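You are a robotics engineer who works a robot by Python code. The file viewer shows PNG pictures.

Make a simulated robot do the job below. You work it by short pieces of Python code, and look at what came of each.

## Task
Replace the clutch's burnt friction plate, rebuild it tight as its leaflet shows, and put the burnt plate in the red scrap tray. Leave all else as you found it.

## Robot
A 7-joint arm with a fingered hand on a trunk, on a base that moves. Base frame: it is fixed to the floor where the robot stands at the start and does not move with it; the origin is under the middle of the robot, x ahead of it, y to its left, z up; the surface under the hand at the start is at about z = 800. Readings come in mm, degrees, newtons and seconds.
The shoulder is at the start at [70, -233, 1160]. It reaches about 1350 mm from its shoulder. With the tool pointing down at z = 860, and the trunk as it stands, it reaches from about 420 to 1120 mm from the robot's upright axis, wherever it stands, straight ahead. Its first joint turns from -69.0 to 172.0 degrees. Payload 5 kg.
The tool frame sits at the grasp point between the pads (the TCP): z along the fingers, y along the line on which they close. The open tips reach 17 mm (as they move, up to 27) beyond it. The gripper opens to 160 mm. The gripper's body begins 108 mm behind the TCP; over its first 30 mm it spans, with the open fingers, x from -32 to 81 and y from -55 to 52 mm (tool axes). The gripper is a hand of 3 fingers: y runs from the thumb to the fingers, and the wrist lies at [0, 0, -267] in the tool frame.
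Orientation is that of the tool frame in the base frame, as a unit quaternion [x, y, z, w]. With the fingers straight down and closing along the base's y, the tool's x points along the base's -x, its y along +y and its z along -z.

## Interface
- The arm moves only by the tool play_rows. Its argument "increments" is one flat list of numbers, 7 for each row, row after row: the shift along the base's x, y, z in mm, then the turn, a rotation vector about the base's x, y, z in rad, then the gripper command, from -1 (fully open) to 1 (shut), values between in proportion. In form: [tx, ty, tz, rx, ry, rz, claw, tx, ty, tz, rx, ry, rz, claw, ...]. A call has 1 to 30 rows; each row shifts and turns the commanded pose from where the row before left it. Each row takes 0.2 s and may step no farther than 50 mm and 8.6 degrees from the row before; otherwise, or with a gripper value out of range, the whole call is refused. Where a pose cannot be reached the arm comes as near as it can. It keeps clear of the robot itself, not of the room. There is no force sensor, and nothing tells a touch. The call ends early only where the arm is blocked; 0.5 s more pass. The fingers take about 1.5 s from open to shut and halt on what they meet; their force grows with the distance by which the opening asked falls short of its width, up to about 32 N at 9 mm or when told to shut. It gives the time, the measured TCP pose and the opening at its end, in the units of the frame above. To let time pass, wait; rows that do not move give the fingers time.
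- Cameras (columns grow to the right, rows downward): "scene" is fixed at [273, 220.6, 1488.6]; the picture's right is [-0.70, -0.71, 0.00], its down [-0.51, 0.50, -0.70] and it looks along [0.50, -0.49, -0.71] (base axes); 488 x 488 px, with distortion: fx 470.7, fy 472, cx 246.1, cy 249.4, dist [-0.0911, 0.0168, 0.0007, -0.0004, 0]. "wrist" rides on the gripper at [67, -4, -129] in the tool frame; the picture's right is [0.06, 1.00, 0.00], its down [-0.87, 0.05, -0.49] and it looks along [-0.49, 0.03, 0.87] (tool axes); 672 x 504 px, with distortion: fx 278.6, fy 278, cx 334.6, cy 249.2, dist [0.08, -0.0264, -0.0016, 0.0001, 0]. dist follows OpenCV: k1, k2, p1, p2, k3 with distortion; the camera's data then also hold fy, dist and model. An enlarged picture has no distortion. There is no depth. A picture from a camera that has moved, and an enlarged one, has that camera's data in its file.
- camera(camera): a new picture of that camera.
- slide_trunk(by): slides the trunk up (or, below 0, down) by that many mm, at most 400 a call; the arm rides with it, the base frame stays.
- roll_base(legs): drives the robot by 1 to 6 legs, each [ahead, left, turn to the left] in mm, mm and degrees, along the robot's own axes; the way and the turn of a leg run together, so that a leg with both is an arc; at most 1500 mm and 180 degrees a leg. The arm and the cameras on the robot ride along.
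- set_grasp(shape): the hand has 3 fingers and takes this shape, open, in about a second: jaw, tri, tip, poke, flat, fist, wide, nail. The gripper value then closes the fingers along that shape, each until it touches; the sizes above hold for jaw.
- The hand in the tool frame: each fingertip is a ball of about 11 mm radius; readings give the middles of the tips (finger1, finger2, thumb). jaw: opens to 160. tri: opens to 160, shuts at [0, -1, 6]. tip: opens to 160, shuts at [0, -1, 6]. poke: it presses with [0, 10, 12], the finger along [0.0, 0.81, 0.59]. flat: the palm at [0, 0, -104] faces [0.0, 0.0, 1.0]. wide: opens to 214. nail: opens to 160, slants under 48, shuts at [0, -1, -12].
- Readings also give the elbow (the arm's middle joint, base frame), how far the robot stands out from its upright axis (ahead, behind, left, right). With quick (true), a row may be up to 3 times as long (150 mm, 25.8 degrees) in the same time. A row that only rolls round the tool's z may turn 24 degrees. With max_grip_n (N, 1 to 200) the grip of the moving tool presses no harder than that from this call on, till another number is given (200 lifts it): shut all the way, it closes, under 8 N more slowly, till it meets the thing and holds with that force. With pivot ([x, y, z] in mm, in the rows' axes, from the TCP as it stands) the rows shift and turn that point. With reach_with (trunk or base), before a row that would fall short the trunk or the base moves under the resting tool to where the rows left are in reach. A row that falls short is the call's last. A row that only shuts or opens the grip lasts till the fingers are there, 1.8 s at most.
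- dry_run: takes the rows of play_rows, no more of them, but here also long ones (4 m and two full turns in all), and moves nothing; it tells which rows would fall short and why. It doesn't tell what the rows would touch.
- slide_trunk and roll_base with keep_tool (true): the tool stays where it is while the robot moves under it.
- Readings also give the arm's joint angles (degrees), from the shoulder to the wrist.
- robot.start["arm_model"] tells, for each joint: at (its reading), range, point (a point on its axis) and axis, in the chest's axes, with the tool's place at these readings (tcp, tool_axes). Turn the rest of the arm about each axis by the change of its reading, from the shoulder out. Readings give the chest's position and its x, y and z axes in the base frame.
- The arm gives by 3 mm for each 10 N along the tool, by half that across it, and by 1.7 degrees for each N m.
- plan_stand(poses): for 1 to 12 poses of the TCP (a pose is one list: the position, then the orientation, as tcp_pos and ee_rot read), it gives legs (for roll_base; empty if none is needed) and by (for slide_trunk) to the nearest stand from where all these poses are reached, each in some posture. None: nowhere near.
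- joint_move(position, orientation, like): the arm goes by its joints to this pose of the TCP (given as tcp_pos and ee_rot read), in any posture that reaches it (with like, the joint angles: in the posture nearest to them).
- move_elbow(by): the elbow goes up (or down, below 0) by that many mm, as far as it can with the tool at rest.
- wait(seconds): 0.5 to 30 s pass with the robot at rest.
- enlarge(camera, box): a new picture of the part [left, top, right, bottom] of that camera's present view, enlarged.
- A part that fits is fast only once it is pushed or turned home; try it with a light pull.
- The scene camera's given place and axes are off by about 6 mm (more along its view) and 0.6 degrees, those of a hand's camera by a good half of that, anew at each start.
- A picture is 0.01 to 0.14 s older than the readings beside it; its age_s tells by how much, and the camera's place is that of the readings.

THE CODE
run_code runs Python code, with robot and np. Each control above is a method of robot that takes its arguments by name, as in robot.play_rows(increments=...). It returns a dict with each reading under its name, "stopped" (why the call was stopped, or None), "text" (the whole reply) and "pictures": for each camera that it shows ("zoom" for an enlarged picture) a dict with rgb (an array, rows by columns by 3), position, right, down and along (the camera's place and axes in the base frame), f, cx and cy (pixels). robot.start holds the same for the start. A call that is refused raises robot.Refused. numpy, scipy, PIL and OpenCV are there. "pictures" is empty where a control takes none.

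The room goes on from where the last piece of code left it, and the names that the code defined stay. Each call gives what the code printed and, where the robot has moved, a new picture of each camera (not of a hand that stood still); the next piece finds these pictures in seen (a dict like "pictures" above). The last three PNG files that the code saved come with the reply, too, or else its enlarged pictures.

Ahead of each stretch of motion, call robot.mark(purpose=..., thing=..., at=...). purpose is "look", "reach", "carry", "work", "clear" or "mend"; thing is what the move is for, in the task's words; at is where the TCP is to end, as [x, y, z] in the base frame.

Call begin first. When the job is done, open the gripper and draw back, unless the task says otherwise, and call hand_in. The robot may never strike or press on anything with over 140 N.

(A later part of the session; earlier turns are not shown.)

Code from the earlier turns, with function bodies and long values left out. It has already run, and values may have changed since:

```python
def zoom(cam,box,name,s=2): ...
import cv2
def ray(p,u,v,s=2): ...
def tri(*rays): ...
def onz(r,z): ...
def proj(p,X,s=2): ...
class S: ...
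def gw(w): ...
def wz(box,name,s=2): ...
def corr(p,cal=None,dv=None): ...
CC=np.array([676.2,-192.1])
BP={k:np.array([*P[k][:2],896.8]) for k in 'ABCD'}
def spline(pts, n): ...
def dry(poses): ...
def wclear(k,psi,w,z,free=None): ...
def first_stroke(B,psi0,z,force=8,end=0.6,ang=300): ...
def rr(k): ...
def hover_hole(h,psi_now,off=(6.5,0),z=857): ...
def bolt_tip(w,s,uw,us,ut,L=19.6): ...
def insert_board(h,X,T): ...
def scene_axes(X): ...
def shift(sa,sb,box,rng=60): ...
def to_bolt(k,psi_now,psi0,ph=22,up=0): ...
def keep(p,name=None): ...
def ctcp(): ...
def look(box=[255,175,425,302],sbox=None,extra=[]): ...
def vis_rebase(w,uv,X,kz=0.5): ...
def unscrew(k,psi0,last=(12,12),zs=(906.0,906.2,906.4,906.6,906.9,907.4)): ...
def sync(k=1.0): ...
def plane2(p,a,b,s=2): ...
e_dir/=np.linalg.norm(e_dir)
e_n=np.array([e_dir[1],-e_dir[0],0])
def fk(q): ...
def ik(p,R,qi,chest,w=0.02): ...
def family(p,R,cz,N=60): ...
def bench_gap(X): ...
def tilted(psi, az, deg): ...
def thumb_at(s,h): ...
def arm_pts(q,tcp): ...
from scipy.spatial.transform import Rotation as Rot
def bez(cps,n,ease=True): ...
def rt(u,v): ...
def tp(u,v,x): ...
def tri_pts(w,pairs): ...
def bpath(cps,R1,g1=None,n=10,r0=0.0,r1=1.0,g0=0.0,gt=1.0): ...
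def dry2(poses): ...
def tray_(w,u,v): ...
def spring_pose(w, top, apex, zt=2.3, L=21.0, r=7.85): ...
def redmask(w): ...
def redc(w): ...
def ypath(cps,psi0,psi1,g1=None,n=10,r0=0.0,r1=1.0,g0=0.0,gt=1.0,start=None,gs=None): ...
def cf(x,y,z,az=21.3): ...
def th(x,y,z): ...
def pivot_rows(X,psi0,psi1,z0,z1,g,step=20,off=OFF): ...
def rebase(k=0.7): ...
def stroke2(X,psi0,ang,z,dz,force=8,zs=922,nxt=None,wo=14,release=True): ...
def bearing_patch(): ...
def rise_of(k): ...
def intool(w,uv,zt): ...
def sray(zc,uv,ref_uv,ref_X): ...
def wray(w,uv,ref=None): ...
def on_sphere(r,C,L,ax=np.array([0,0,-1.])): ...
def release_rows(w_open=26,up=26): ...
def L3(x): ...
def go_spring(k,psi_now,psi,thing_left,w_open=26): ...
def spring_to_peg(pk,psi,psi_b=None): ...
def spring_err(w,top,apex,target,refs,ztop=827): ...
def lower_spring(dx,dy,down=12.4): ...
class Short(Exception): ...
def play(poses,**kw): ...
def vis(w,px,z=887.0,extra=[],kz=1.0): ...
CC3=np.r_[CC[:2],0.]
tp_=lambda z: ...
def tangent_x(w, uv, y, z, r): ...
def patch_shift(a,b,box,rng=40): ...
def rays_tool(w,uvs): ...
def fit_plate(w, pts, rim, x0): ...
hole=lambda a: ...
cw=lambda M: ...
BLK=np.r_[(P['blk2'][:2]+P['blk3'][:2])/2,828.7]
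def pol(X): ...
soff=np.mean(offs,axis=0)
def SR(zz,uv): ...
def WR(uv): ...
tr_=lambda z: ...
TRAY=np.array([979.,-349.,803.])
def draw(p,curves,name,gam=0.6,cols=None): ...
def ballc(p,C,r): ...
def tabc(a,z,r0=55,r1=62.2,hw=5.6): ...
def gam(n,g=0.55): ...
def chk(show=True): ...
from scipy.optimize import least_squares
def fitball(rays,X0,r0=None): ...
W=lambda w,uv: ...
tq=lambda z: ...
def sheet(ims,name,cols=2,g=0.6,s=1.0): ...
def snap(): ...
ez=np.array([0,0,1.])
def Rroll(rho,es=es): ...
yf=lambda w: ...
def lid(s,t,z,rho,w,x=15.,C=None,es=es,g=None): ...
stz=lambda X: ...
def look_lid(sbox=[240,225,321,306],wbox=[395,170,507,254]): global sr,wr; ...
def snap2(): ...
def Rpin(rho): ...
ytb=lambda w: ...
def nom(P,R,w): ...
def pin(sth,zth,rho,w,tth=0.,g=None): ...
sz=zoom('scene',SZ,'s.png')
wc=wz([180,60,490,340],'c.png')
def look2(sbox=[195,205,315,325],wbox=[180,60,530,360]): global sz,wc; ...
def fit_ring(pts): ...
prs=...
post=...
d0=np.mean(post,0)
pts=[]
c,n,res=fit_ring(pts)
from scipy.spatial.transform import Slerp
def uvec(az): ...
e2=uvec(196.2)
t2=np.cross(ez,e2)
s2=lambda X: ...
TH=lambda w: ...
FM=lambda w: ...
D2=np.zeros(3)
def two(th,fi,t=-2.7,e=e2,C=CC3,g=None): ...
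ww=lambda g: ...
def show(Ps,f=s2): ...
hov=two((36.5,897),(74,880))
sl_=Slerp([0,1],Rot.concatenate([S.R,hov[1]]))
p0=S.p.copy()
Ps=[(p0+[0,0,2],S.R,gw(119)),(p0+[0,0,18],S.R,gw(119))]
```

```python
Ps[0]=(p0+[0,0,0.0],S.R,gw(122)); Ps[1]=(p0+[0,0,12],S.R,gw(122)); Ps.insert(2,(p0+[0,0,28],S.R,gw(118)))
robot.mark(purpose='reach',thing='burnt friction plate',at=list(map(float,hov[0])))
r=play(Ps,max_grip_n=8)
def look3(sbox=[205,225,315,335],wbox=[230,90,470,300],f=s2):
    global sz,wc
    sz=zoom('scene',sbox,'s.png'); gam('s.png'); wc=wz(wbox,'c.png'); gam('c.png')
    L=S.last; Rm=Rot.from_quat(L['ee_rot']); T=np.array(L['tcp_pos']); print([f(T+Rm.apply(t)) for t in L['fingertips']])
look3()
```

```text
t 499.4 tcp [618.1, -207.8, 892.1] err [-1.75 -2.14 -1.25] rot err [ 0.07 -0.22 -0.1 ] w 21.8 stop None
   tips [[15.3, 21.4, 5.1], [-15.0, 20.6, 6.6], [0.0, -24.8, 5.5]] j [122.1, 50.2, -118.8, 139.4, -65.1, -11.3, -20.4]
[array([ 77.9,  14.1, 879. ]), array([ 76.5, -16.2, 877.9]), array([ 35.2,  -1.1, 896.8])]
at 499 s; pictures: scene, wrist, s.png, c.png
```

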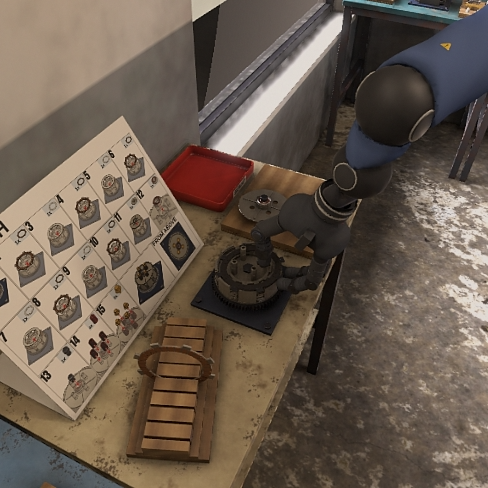

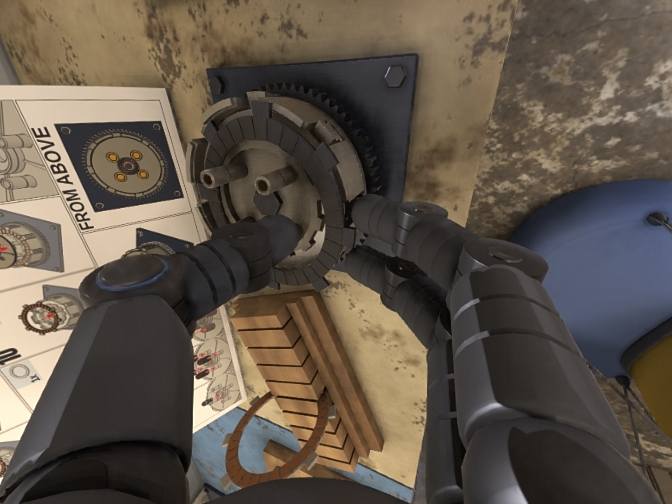

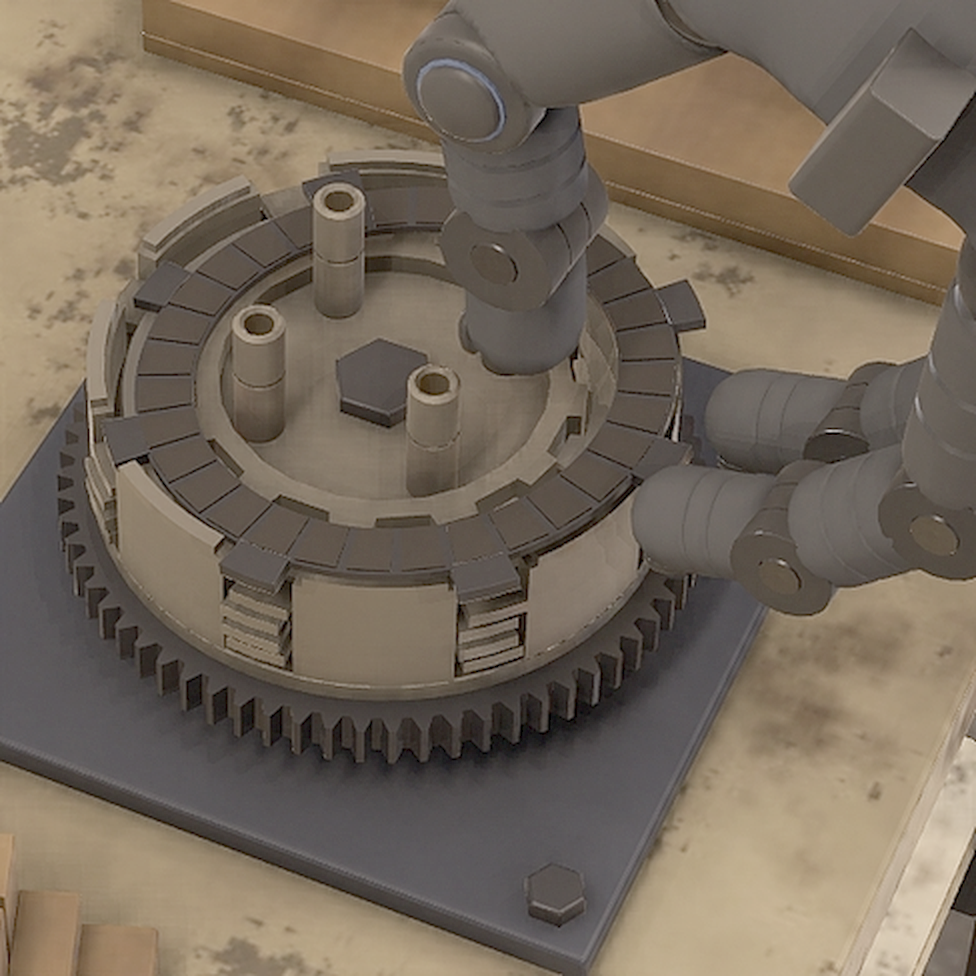

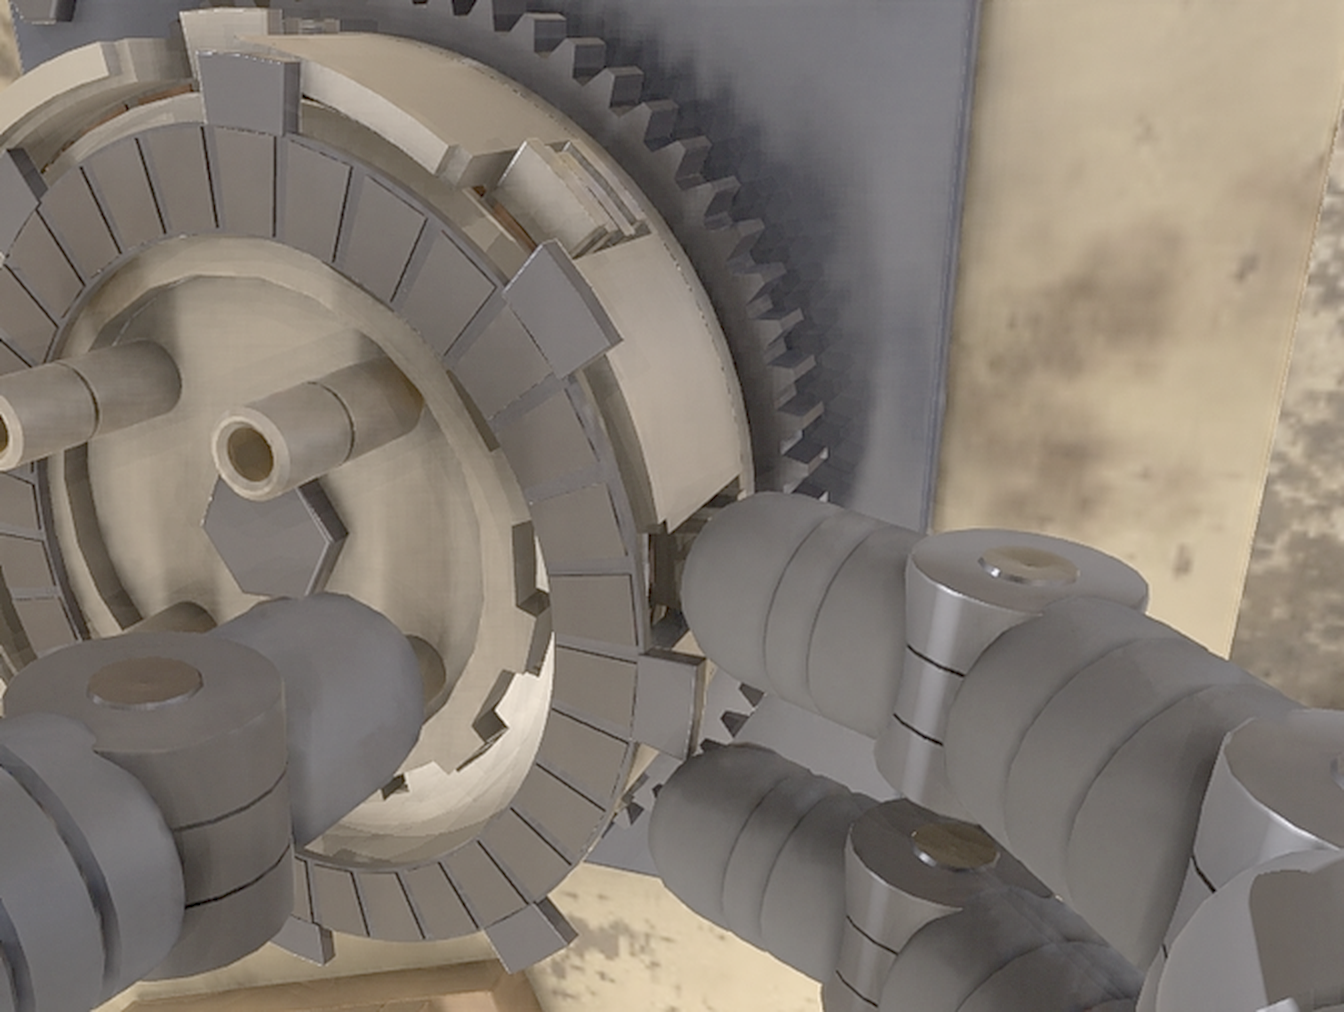

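```python
for nm,a,b in (('241a',(686,280),(549,243)),('241b',(705,321),(612,345)),('196in1',(655,441),(640,655)),('196in2',(634,468),(634,742)),('196o',(688,446),(698,664)),('151a',(519,579),(575,938)),('151b',(461,594),(510,972))):
    t=tri(SR(sz,a),W(wc,b)); print(nm,s2(t[0]),t[1])
print('postB',s2(onz(W(wc,(250,453)),887)),s2(np.r_[BP['B'][:2],887]))
for nm,a,b,r0,X0 in (('f1',[(740,370),(714,385),(706,412),(712,440),(730,460)],[(775,491),(720,510),(692,545),(682,590),(690,635)],10.2,[605,-226,879]),
  ('f2',[(670,466),(640,482),(632,512),(640,545),(660,565)],[(750,746),(690,758),(660,790),(650,830),(660,865)],10.2,[598,-198,879]),
  ('th',[(585,330),(575,355),(550,371),(515,375),(485,360)],[(330,592),(385,615),(415,655),(423,705),(405,752)],11.8,[642,-201,897])):
    x,res=fitball([SR(sz,p) for p in a]+[W(wc,p) for p in b],X0,r0); print(nm,s2(x[:3]),res)
```

```text
241a [ 45.6  44.2 872.9] [0.52, 0.52]
241b [ 54.   35.1 873.7] [0.88, 0.88]
196in1 [ 59.7   0.9 873.8] [0.87, 0.87]
196in2 [ 60.4  -9.3 876. ] [0.62, 0.62]
196o [ 66.8   1.9 874.9] [0.51, 0.51]
151a [ 52.8 -42.8 872.7] [0.48, 0.48]
151b [ 44.3 -51.4 873. ] [1.15, 1.15]
postB [ 16.1  20.7 887. ] [ 17.4  20.4 887. ]
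f1 [ 75.7  13.8 877.3] [-1.16 -0.55 -0.79 -0.46  0.08 -0.07  0.49  0.62  0.64  0.89]
f2 [ 74.5 -16.7 877.3] [-0.72 -0.32 -0.93 -0.43  0.36 -0.3   0.34  0.65  0.72  0.33]
th [ 31.4  -1.6 897.6] [ 0.94  1.41  0.8   0.43 -0.07  0.08 -0.27 -0.72 -1.13 -1.53]
at 499 s; pictures: none, as the robot has not moved
```

```python
RC=np.array([669.0,-191.4,869.8])
def rpt(az,r,lat): return RC+r*uvec(az)+lat*uvec(az+90)
def pnp(w,prs,rot=True):
    def f(x):
        q=corr(w,dv=np.r_[x[:3],x[3:]*rot]); return np.r_[np.concatenate([proj(q,X)[0]-np.array(uv) for uv,X in prs]),x[3:]*6]
    s=least_squares(f,np.zeros(6)); return s.x,np.round(s.fun,1)
prs=[((549,243),rpt(241.2,61.9,6)),((612,345),rpt(241.2,61.9,-6)),((698,664),rpt(196.2,61.9,6)),((688,758),rpt(196.2,61.9,-6)),((575,938),rpt(151.2,61.9,6)),((510,972),rpt(151.2,61.9,-6)),((198,54),rpt(286.2,61.9,6)),((288,62),rpt(286.2,61.9,-6)),((250,453),np.r_[BP['B'][:2],887])]
dv,res=pnp(wc,prs); print(np.round(dv,2),res)
def truetips(w,dv,f=s2):
    L=S.last; D=Rot.from_rotvec(np.radians(dv[3:])); T=w['tcp']+dv[:3]; R=D*w['Rt']
    print('tcp-cmd',np.round(T-S.p,1),[f(T+R.apply(t)) for t in L['fingertips']])
truetips(wc,dv)
q=corr(wc,dv=dv)
for nm,a,b,r0,X0 in (('f1',[(740,370),(714,385),(706,412),(712,440),(730,460)],[(775,491),(720,510),(692,545),(682,590),(690,635)],10.2,[605,-226,879]),
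  ('f2',[(670,466),(640,482),(632,512),(640,545),(660,565)],[(750,746),(690,758),(660,790),(650,830),(660,865)],10.2,[598,-198,879]),
  ('th',[(585,330),(575,355),(550,371),(515,375),(485,360)],[(330,592),(385,615),(415,655),(423,705),(405,752)],11.8,[642,-201,897])):
    x,res=fitball([SR(sz,p) for p in a]+[ray(q,*p) for p in b],X0,r0); print(nm,s2(x[:3]),res)
```

```text
[-2.83 -2.72 -1.7  -0.24 -1.9   1.29] [  4.5   3.    7.5  -3.4   5.5  -5.2   3.6  -8.2  -7.2   1.3  -0.8  -3.   -1.2   1.2  -2.    4.2 -11.4   8.9  -1.4 -11.4   7.7]
tcp-cmd [-1.9 -3.7 -3. ] [array([ 77.8,  16.1, 877. ]), array([ 77. , -14.2, 875.6]), array([ 36. ,  -0.2, 895.8])]
f1 [ 76.5  15.4 874.5] [ 0.35  1.15  0.58  0.16 -0.17  0.07 -0.28 -0.66 -0.87 -0.49]
f2 [ 75.8 -15.1 874.5] [ 0.97  1.79  0.87  0.32  0.01  0.05 -0.64 -0.99 -1.14 -1.33]
th [ 32.5  -0.6 895.8] [-0.63 -0.28 -0.66 -0.3   0.14 -0.37  0.24  0.53  0.64  0.38]
at 499 s; pictures: none, as the robot has not moved
```

```python
uvs=[(686,280),(705,321),(519,579),(461,594),(268,588),(220,569),(104,418),(114,459),(134,300),(166,261),(303,183),(352,171)]
pts=[onz(SR(sz,u),869.8) for u in uvs]
for p in pts: print(s2(p))
def fit_flat(pts):
    s=least_squares(lambda x: [np.linalg.norm(p[:2]-x)-62.1 for p in pts],CC[:2]); c=s.x
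    az=[np.degrees(np.arctan2(*((pts[i]+pts[i+1])[:2]/2-c)[::-1]))%45 for i in range(0,len(pts),2)]
    return c,np.round(az,1),np.round(s.fun,1)
c,az,res=fit_flat(pts); print(c,s2(np.r_[c,0]),az,res)
print([s2(onz(SR(sz,u),887))-s2(np.r_[BP[k][:2],887]) for k,u in zip('ACD',[(338,201),(258,322),(433,383)])])
```

```text
[ 45.   46.8 869.8]
[ 53.5  38.3 869.8]
[ 52.3 -40.7 869.8]
[ 44.3 -49.5 869.8]
[ 11.2 -66.4 869.8]
[  0.7 -66.9 869.8]
[-39.5 -44.6 869.8]
[-32.  -52.9 869.8]
[-51.3 -14.  869.8]
[-51.4  -1.2 869.8]
[-38.1  32.6 869.8]
[-30.8  40.8 869.8]
[ 667.01 -190.58] [ 8.4 -4.   0. ] [19.9 15.4 14.  16.6 19.6 17.7] [ 0.5 -0.3 -4.9 -4.2  0.3  1.2  0.7  1.3 -1.5 -2.2 -3.  -2.6]
[array([ 0.1, -0.8,  0. ]), array([-0.3,  0. ,  0. ]), array([ 0. , -0.6,  0. ])]
at 499 s; pictures: none, as the robot has not moved
```

```python
def ringR(x): return Rot.from_rotvec(np.radians([x[3],x[4],0]))*Rot.from_euler('z',x[5],degrees=True)
def ringpt(x,k,side,r=61.9,dz=0):  # tab k (az = spin+45k), side +1 = CCW corner, top face
    a=45*k; return x[:3]+ringR(x).apply(r*uvec(a)+6*side*uvec(a+90)+dz*ez)
def sproj(zz,X): q=dict(zz); q['position']=np.array(zz['position'])+soff; return proj(q,X)[0]
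def joint(sz,sobs,w,wobs,wfix,x0):
    def f(x):
        q=corr(w,dv=x[6:12])
        return np.concatenate([(sproj(sz,ringpt(x,*k))-np.array(u))/2 for u,k in sobs]+[(proj(q,ringpt(x,*k))[0]-np.array(u))/3 for u,k in wobs]+[(proj(q,X)[0]-np.array(u))/2 for u,X in wfix]+[x[6:9]/1.5,x[9:12]/0.3])
    s=least_squares(f,np.r_[x0,np.zeros(6)]); return s.x,np.round(s.fun,1)
sobs=[((686,280),(5,1)),((705,321),(5,-1)),((519,581),(3,1)),((461,594),(3,-1)),((268,588),(2,1)),((220,569),(2,-1)),((104,418),(1,-1)),((114,459),(1,1)),((134,300),(0,1)),((166,261),(0,-1)),((303,183),(7,1)),((352,171),(7,-1))]
wobs=[((549,243),(5,1)),((612,345),(5,-1)),((698,664),(4,1)),((688,758),(4,-1)),((575,938),(3,1)),((510,972),(3,-1)),((198,54),(6,1)),((288,62),(6,-1))]
x,res=joint(sz,sobs,wc,wobs,[((250,453),np.r_[BP['B'][:2],887])],np.r_[RC,0,0,16.2]); print(np.round(x,2)); print(res)
print(s2(x[:3]),[s2((ringpt(x,k,1)+ringpt(x,k,-1))/2) for k in range(8)])
truetips(wc,x[6:])
q=corr(wc,dv=x[6:])
for nm,a,b,r0,X0 in (('f1',[(740,370),(714,385),(706,412),(712,440),(730,460)],[(775,491),(720,510),(692,545),(682,590),(690,635)],10.2,[605,-226,879]),
  ('f2',[(670,466),(640,482),(632,512),(640,545),(660,565)],[(750,746),(690,758),(660,790),(650,830),(660,865)],10.2,[598,-198,879]),
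  ('th',[(585,330),(575,355),(550,371),(515,375),(485,360)],[(330,592),(385,615),(415,655),(423,705),(405,752)],11.8,[642,-201,897])):
    xx,res=fitball([SR(sz,p) for p in a]+[ray(q,*p) for p in b],X0,r0); print(nm,s2(xx[:3]),res)
```

```text
[ 669.01 -190.54  869.27   -1.52    4.91   15.35   -1.83   -0.53    0.48    0.09    0.06    0.12]
[ 0.7  0.4  0.4 -0.7 -0.2 -0.4 -1.3  0.6  1.9 -1.  -0.5 -1.8 -1.6  2.3 -0.4  2.3 -0.8 -1.5 -1.4 -0.  -0.5 -0.4  2.2 -0.8 -0.4  0.5  0.6 -1.1  0.7  0.   0.4
 -0.7 -1.7  1.4  1.2 -0.7  1.1 -0.2 -0.5  0.6 -0.8  0.2 -1.2 -0.4  0.3  0.3  0.2  0.4]
[  6.5  -3.5 869.3] [array([-55.2,  -2.6, 863.7]), array([-37.8, -46.6, 865.2]), array([  5.6, -65.4, 869.1]), array([ 49.4, -47.9, 873.1]), array([ 68.1,  -4.4, 874.8]), array([ 50.7,  39.6, 873.3]), array([  7.4,  58.4, 869.4]), array([-36.5,  40.9, 865.5])]
tcp-cmd [-0.9 -1.5 -0.8] [array([ 76.9,  13.8, 879.5]), array([ 75.6, -16.5, 878.5]), array([ 34.2,  -1.5, 897.2])]
f1 [ 76.7  13.4 877.4] [-0.4   0.35 -0.06 -0.14 -0.07 -0.    0.11 -0.01 -0.12  0.18]
f2 [ 75.6 -17.1 877.5] [-0.04  0.6  -0.13 -0.11  0.18 -0.15 -0.04 -0.   -0.04 -0.37]
th [ 32.2  -1.7 897.5] [ 0.27  0.71  0.2   0.12  0.   -0.13 -0.07 -0.19 -0.36 -0.7 ]
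at 499 s; pictures: none, as the robot has not moved
```

```python
tt=-5.3
Ps=[two((37,888),(75,872),tt),two((37,880),(75,865),tt),two((37.5,875.6),(74,862.5),tt),two((40.5,875.4),(72,862.5),tt),two((43.5,875.3),(70,862.5),tt)]
show(Ps)
robot.mark(purpose='reach',thing='burnt friction plate',at=list(map(float,Ps[-1][0])))
r=play(Ps,max_grip_n=8)
look3()
```

```text
[ 618.5 -203.3  884.9] w18.3 th [ 37.   -5.3 888. ] fi [ 75.   -5.3 872. ]
[ 618.6 -203.3  877.5] w17.9 th [ 37.   -5.3 880. ] fi [ 75.   -5.3 865. ]
[ 619.  -203.2  874.1] w15.8 th [ 37.5  -5.3 875.6] fi [ 74.   -5.3 862.5]
[ 618.4 -203.4  873.9] w11.1 th [ 40.5  -5.3 875.4] fi [ 72.   -5.3 862.5]
[ 617.6 -203.6  873.7] w6.4 th [ 43.5  -5.3 875.3] fi [ 70.   -5.3 862.5]
t 500.9 tcp [615.1, -203.7, 872.0] err [-2.54 -0.11 -1.72] rot err [ 0.24  0.14 -0.12] w 15.1 stop None
   tips [[15.4, 12.9, 5.4], [-15.3, 11.9, 4.9], [0.5, -16.1, 3.0]] j [120.2, 50.0, -119.9, 139.9, -63.7, -14.8, -20.3]
[array([ 71.6,   9.4, 861.8]), array([ 70.8, -21.3, 862.8]), array([ 46. ,  -5.4, 875.7])]
at 501 s; pictures: scene, wrist, s.png, c.png
```

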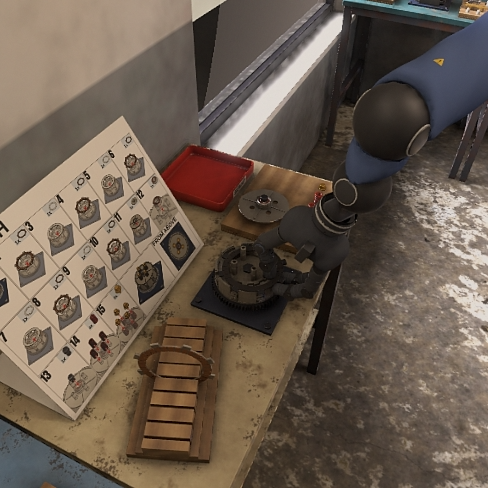

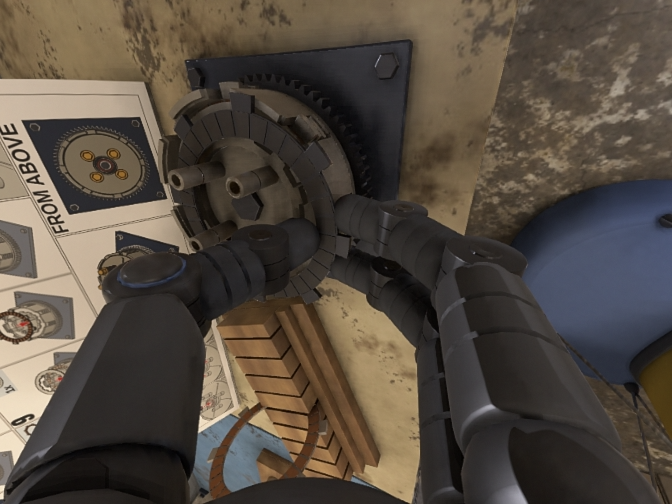

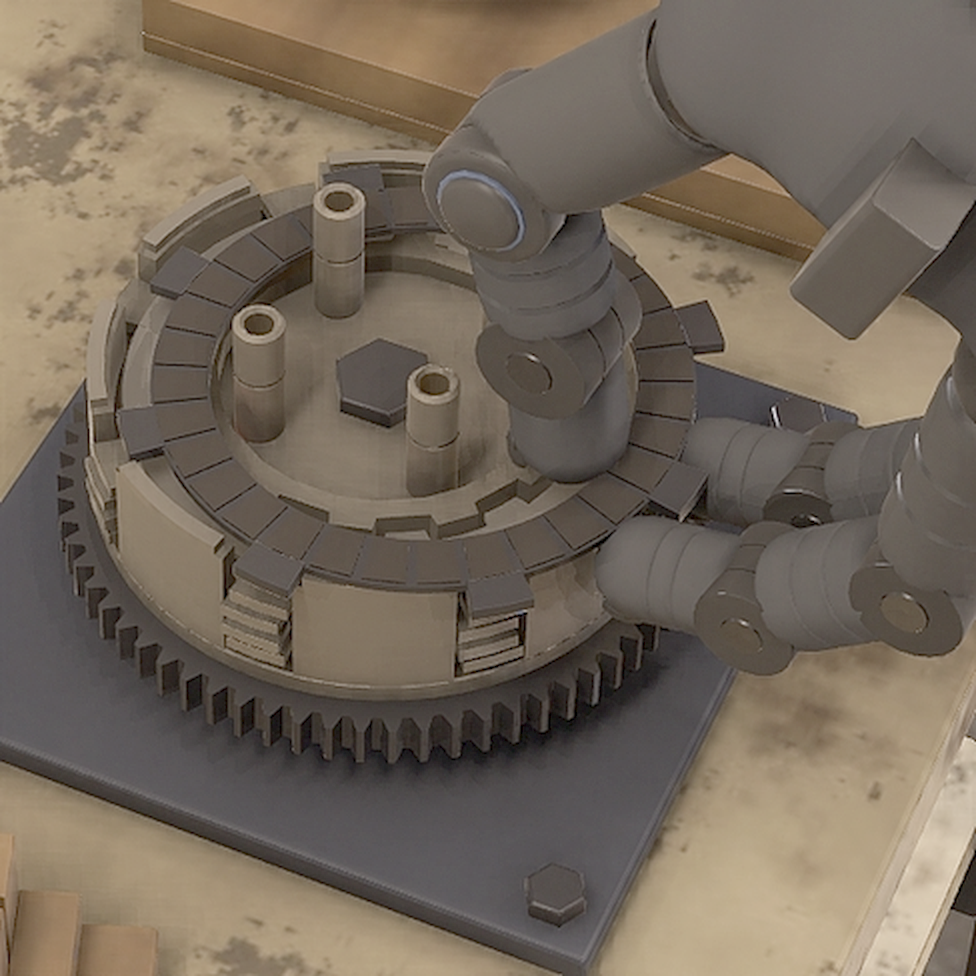

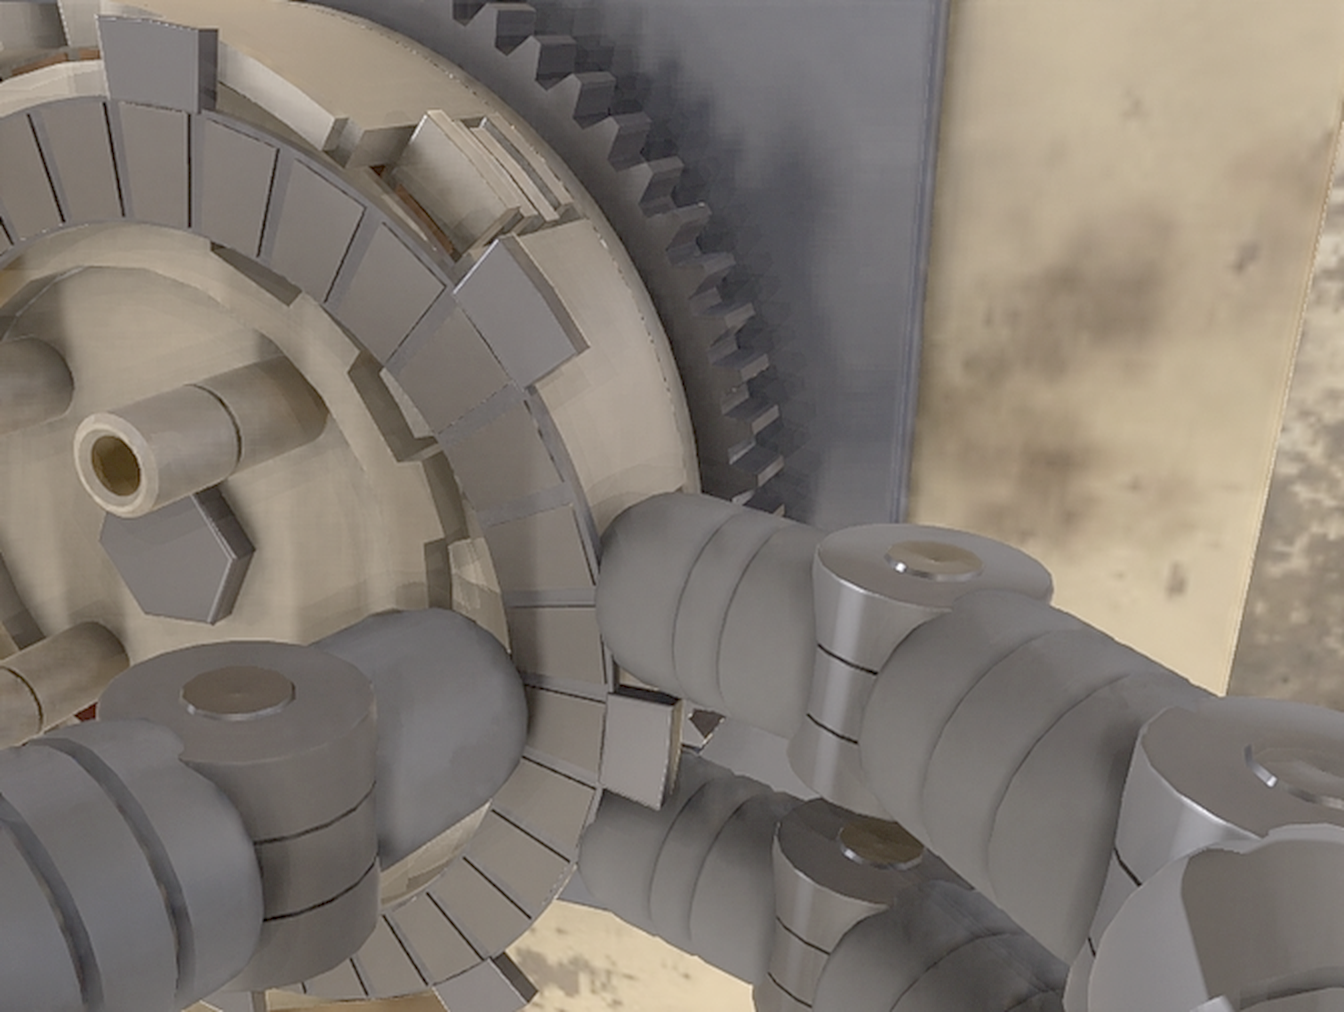

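```python
tt=-5.0
Ps=[two((41.5,879),(69.7,866),tt),two((40.5,884),(69,872),tt),two((39.5,888),(67,877.5),tt),two((38.5,888.5),(65.5,881),tt),two((38,886),(65,882.3),tt),two((38,883),(65,883),tt),two((38,880.5),(65,883.3),tt)]
show(Ps)
robot.mark(purpose='work',thing='burnt friction plate',at=list(map(float,Ps[-1][0])))
r=play(Ps,max_grip_n=8)
look3()
```

```text
[ 618.9 -203.5  877.4] w8.1 th [ 41.5  -5.  879. ] fi [ 69.7  -5.  866. ]
[ 619.9 -203.3  882.9] w7.9 th [ 40.5  -5.  884. ] fi [ 69.  -5. 872.]
[ 621.5 -202.8  887.8] w6.5 th [ 39.5  -5.  888. ] fi [ 67.   -5.  877.5]
[ 623.2 -202.3  890. ] w5.0 th [ 38.5  -5.  888.5] fi [ 65.5  -5.  881. ]
[ 624.3 -202.   889.6] w4.3 th [ 38.  -5. 886.] fi [ 65.   -5.  882.3]
[ 625.1 -201.8  888.5] w4.0 th [ 38.  -5. 883.] fi [ 65.  -5. 883.]
[ 625.6 -201.6  887.4] w4.1 th [ 38.   -5.  880.5] fi [ 65.   -5.  883.3]
t 502.9 tcp [623.5, -202.2, 887.7] err [-2.1  -0.61  0.28] rot err [-0.05  0.15 -0.31] w 7.7 stop None
   tips [[14.6, 12.5, 6.3], [-14.8, 12.5, 5.3], [-0.3, -13.9, 3.0]] j [120.7, 37.8, -120.2, 119.9, -73.4, 22.5, -28.6]
[array([ 66.8,   9.5, 883.2]), array([ 66.5, -19.9, 884.2]), array([ 40.1,  -5.2, 882.8])]
at 503 s; pictures: scene, wrist, s.png, c.png
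```

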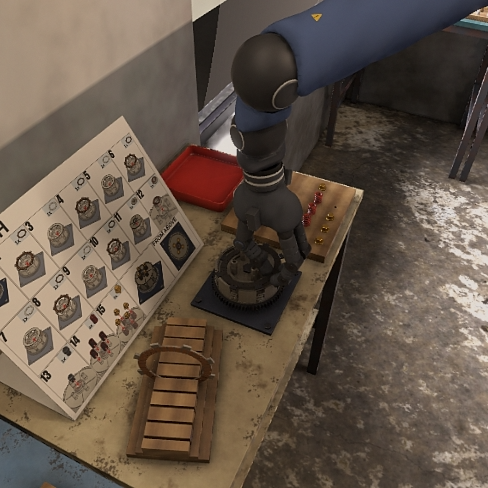

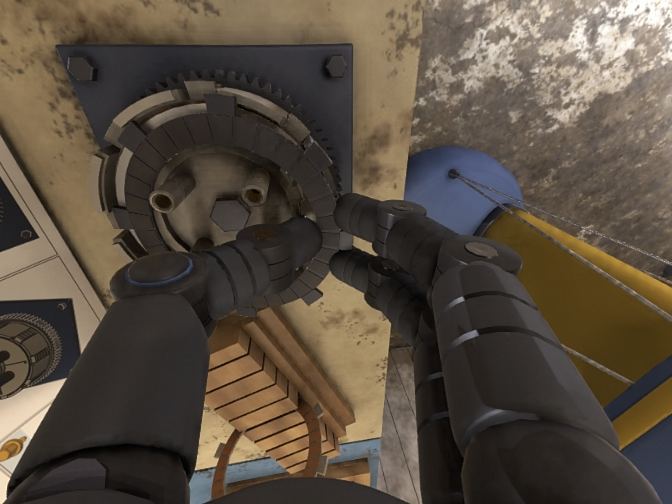

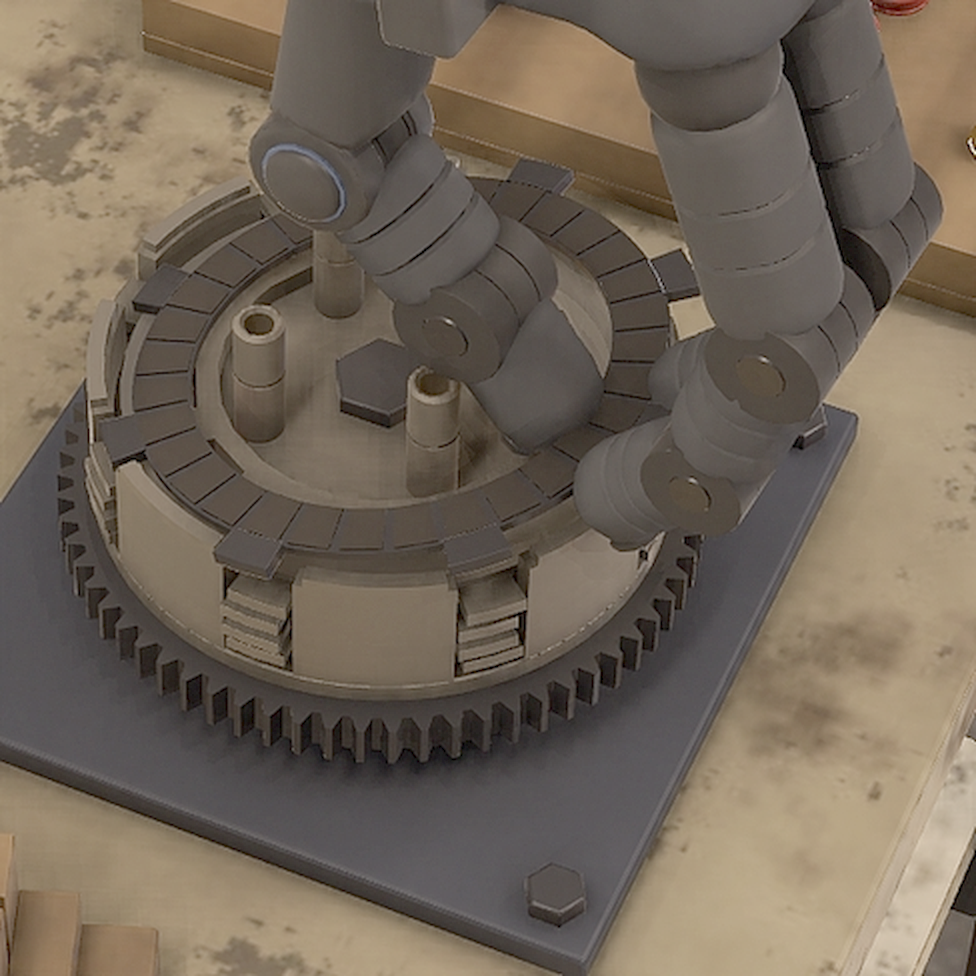

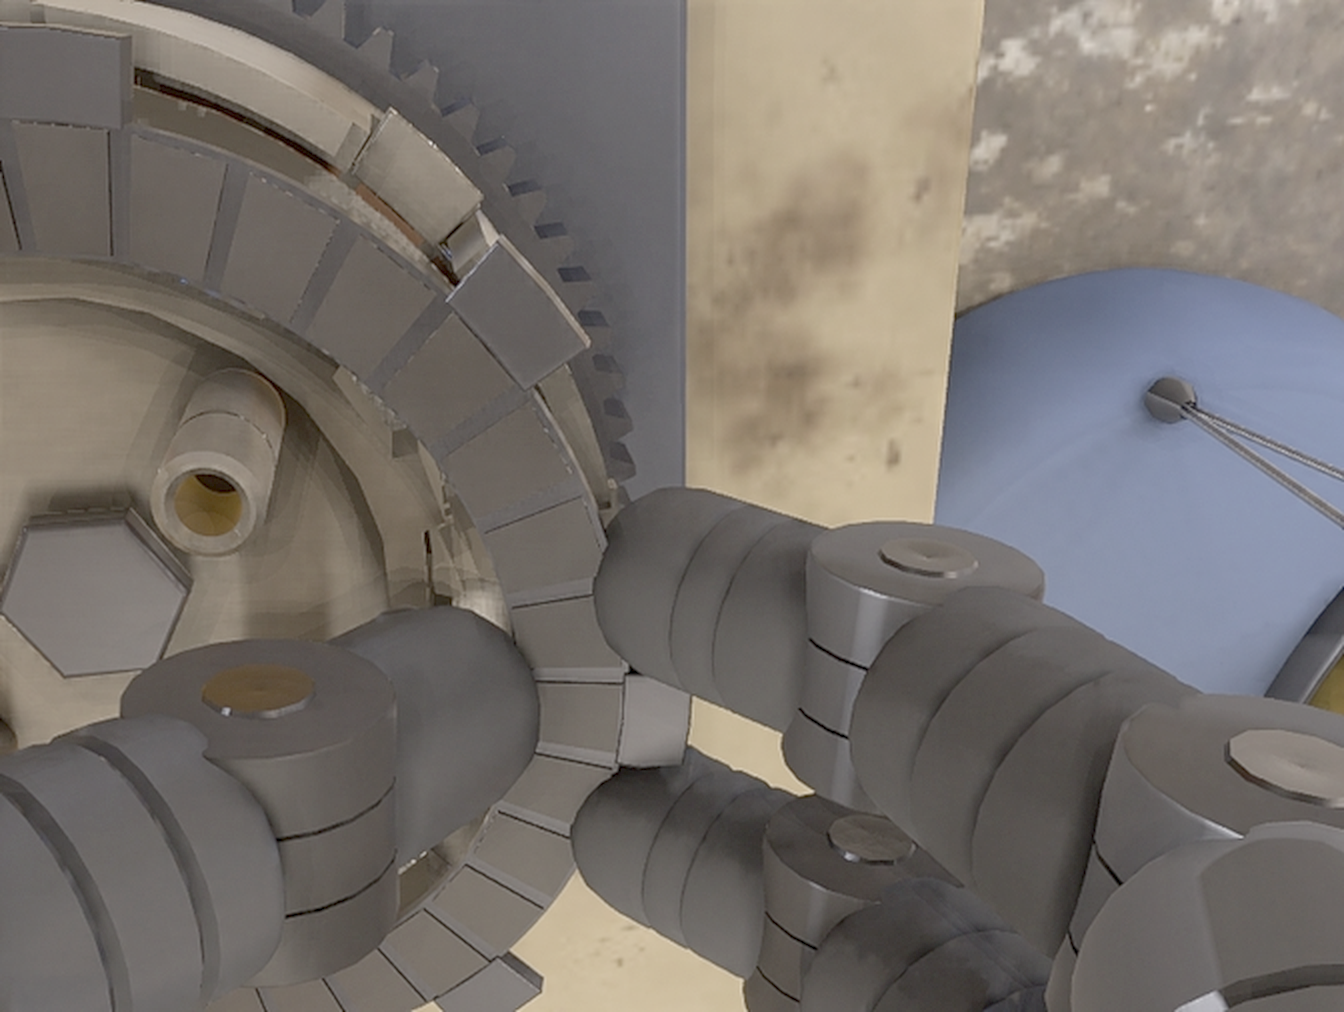

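```python
sobs=[((511,554),(3,1)),((456,569),(3,-1)),((268,572),(2,1)),((215,555),(2,-1)),((102,419),(1,-1)),((113,459),(1,1)),((133,302),(0,1)),((167,267),(0,-1)),((519,159),(6,1)),((574,169),(6,-1))]
wobs=[((501,237),(5,1)),((591,343),(5,-1)),((542,992),(3,1)),((124,37),(6,-1))]
x,res=joint(sz,sobs,wc,wobs,[((204,503),np.r_[BP['B'][:2],887])],np.r_[RC,0,0,16.2]); print(np.round(x,2)); print(res)
print(s2(x[:3]),[s2((ringpt(x,k,1)+ringpt(x,k,-1))/2) for k in range(8)])
truetips(wc,x[6:])
a=wz([290,180,380,270],'a.png'); gam('a.png'); b=zoom('scene',[250,245,300,295],'b.png'); gam('b.png')
```

```text
[ 669.73 -190.36  873.55   -3.61    9.61   15.22   -1.54    0.72    0.53   -0.11   -0.09    0.23]
[ 1.1 -1.4 -1.5  0.2 -0.2 -0.5  0.3 -0.4 -0.7  2.1 -0.3  1.5  0.1 -0.8 -1.5 -1.6  2.3 -0.2 -0.4  1.2  0.9  0.8 -0.5 -0.4  0.7 -0.6 -0.4 -0.3 -0.2  0.3 -1.
  0.5  0.4 -0.4 -0.3  0.8]
[  5.7  -3.5 873.6] [array([-55.2,  -2.3, 862.6]), array([-38. , -46.4, 865.1]), array([  4.8, -65.4, 872.5]), array([ 48.1, -48. , 880.6]), array([ 66.6,  -4.6, 884.5]), array([ 49.5,  39.5, 882. ]), array([  6.7,  58.4, 874.6]), array([-36.7,  41.1, 866.5])]
tcp-cmd [-0.8 -0.6 -0.1] [array([ 65.4,   9.9, 882.9]), array([ 65.3, -19.5, 883.8]), array([ 38.8,  -5. , 882.4])]
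at 503 s; pictures: a.png, b.png
```

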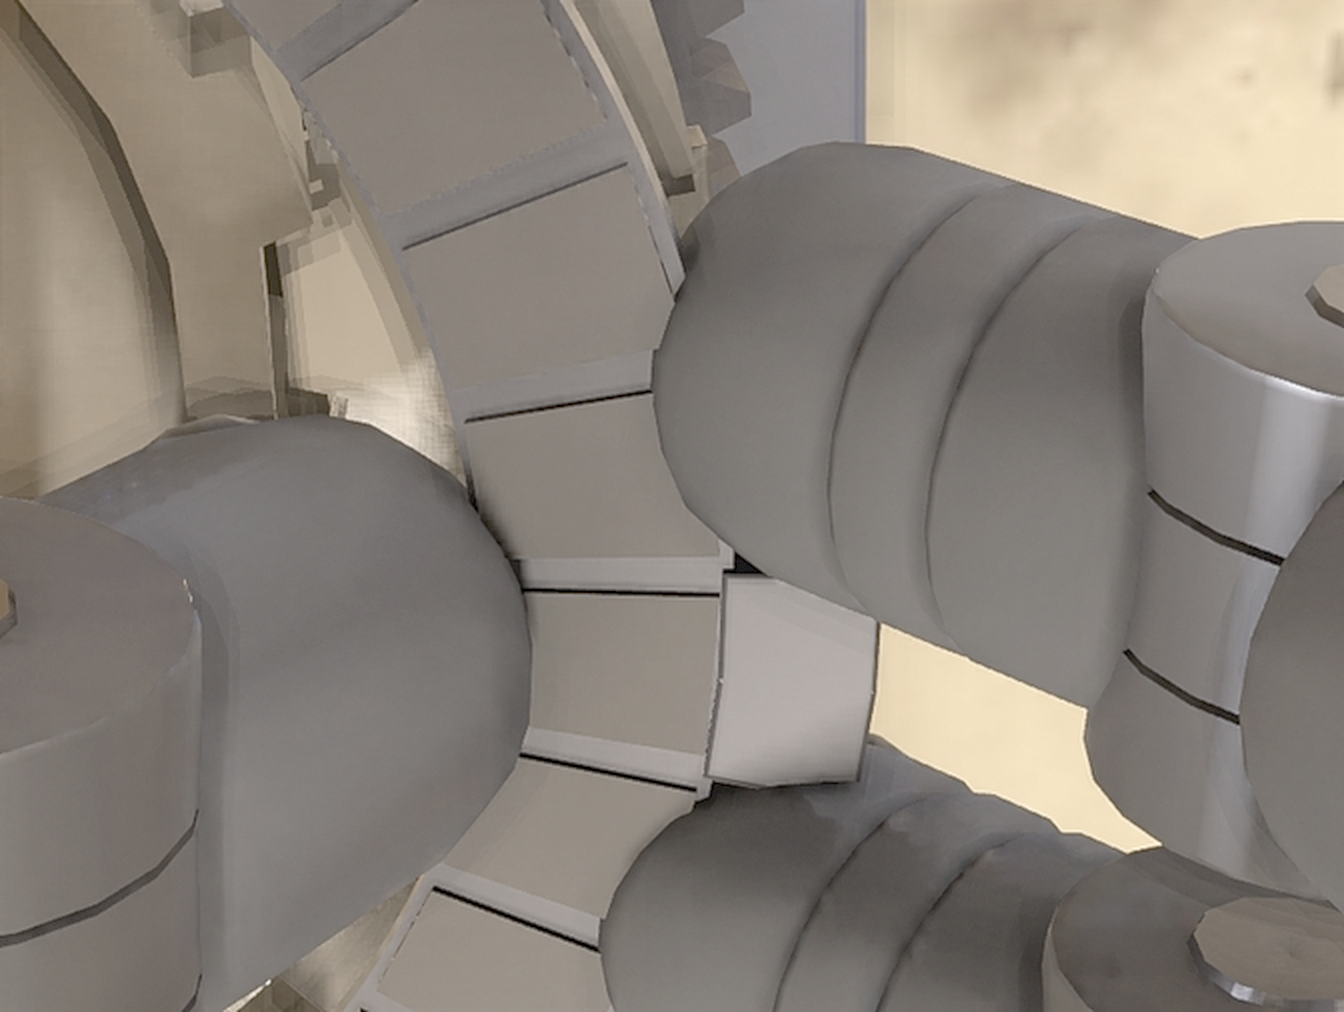

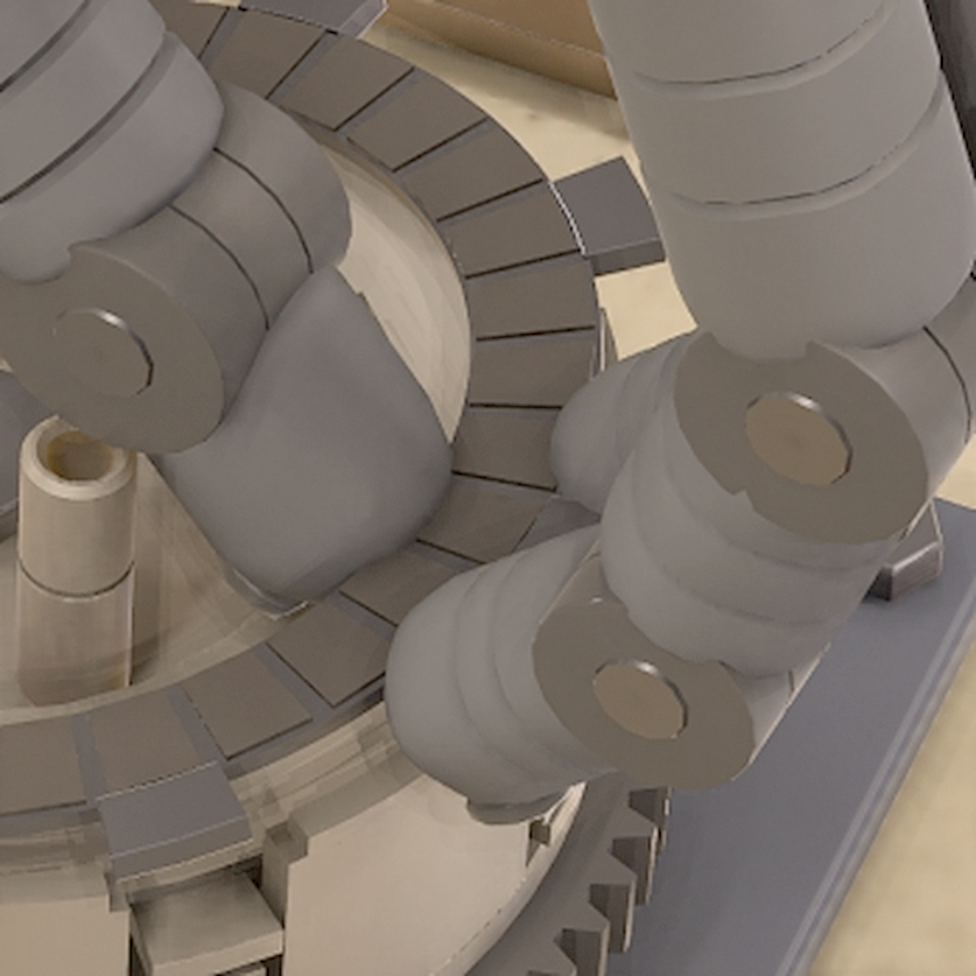

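```python
b0=robot.enlarge(camera='scene',box=[225,235,305,315])['pictures']['zoom']; a0=robot.enlarge(camera='wrist',box=[290,130,410,220])['pictures']['zoom']
r=robot.wait(seconds=2.0); print(r['text'][:230])
b1=robot.enlarge(camera='scene',box=[225,235,305,315])['pictures']['zoom']; a1=robot.enlarge(camera='wrist',box=[290,130,410,220])['pictures']['zoom']
sheet([b0['rgb'],b1['rgb']],'a.png',s=1.7); sheet([a0['rgb'],a1['rgb']],'b.png',s=1.2)
def shift(p,q,box):
    A=cv2.cvtColor(p['rgb'],cv2.COLOR_RGB2GRAY).astype(np.float32);B=cv2.cvtColor(q['rgb'],cv2.COLOR_RGB2GRAY).astype(np.float32)
    l,t,rr,b=box; M=cv2.matchTemplate(B[max(t-25,0):b+25,max(l-25,0):rr+25],A[t:b,l:rr],cv2.TM_CCOEFF_NORMED); _,v,_,(u,w_)=cv2.minMaxLoc(M); return u-min(l,25),w_-min(t,25),round(v,2)
print(shift(b0,b1,(340,100,370,160)),shift(b0,b1,(180,290,240,330)))
```

```text
time_s: 504.9
tcp_pos: [623.4, -202.1, 887.6]
ee_rot: [0.796, -0.602, -0.042, 0.056]
width: 7.6
shape: jaw
fingertips: [[14.6, 12.5, 6.3], [-14.8, 12.5, 5.3], [-0.3, -13.9, 3.0]]
joint angles: [120.7, 37.8, -120.2, 119.9, -73.5, 2
(0, 0, 0.98) (0, 1, 0.85)
at 505 s; pictures: scene, wrist, a.png, b.png
```

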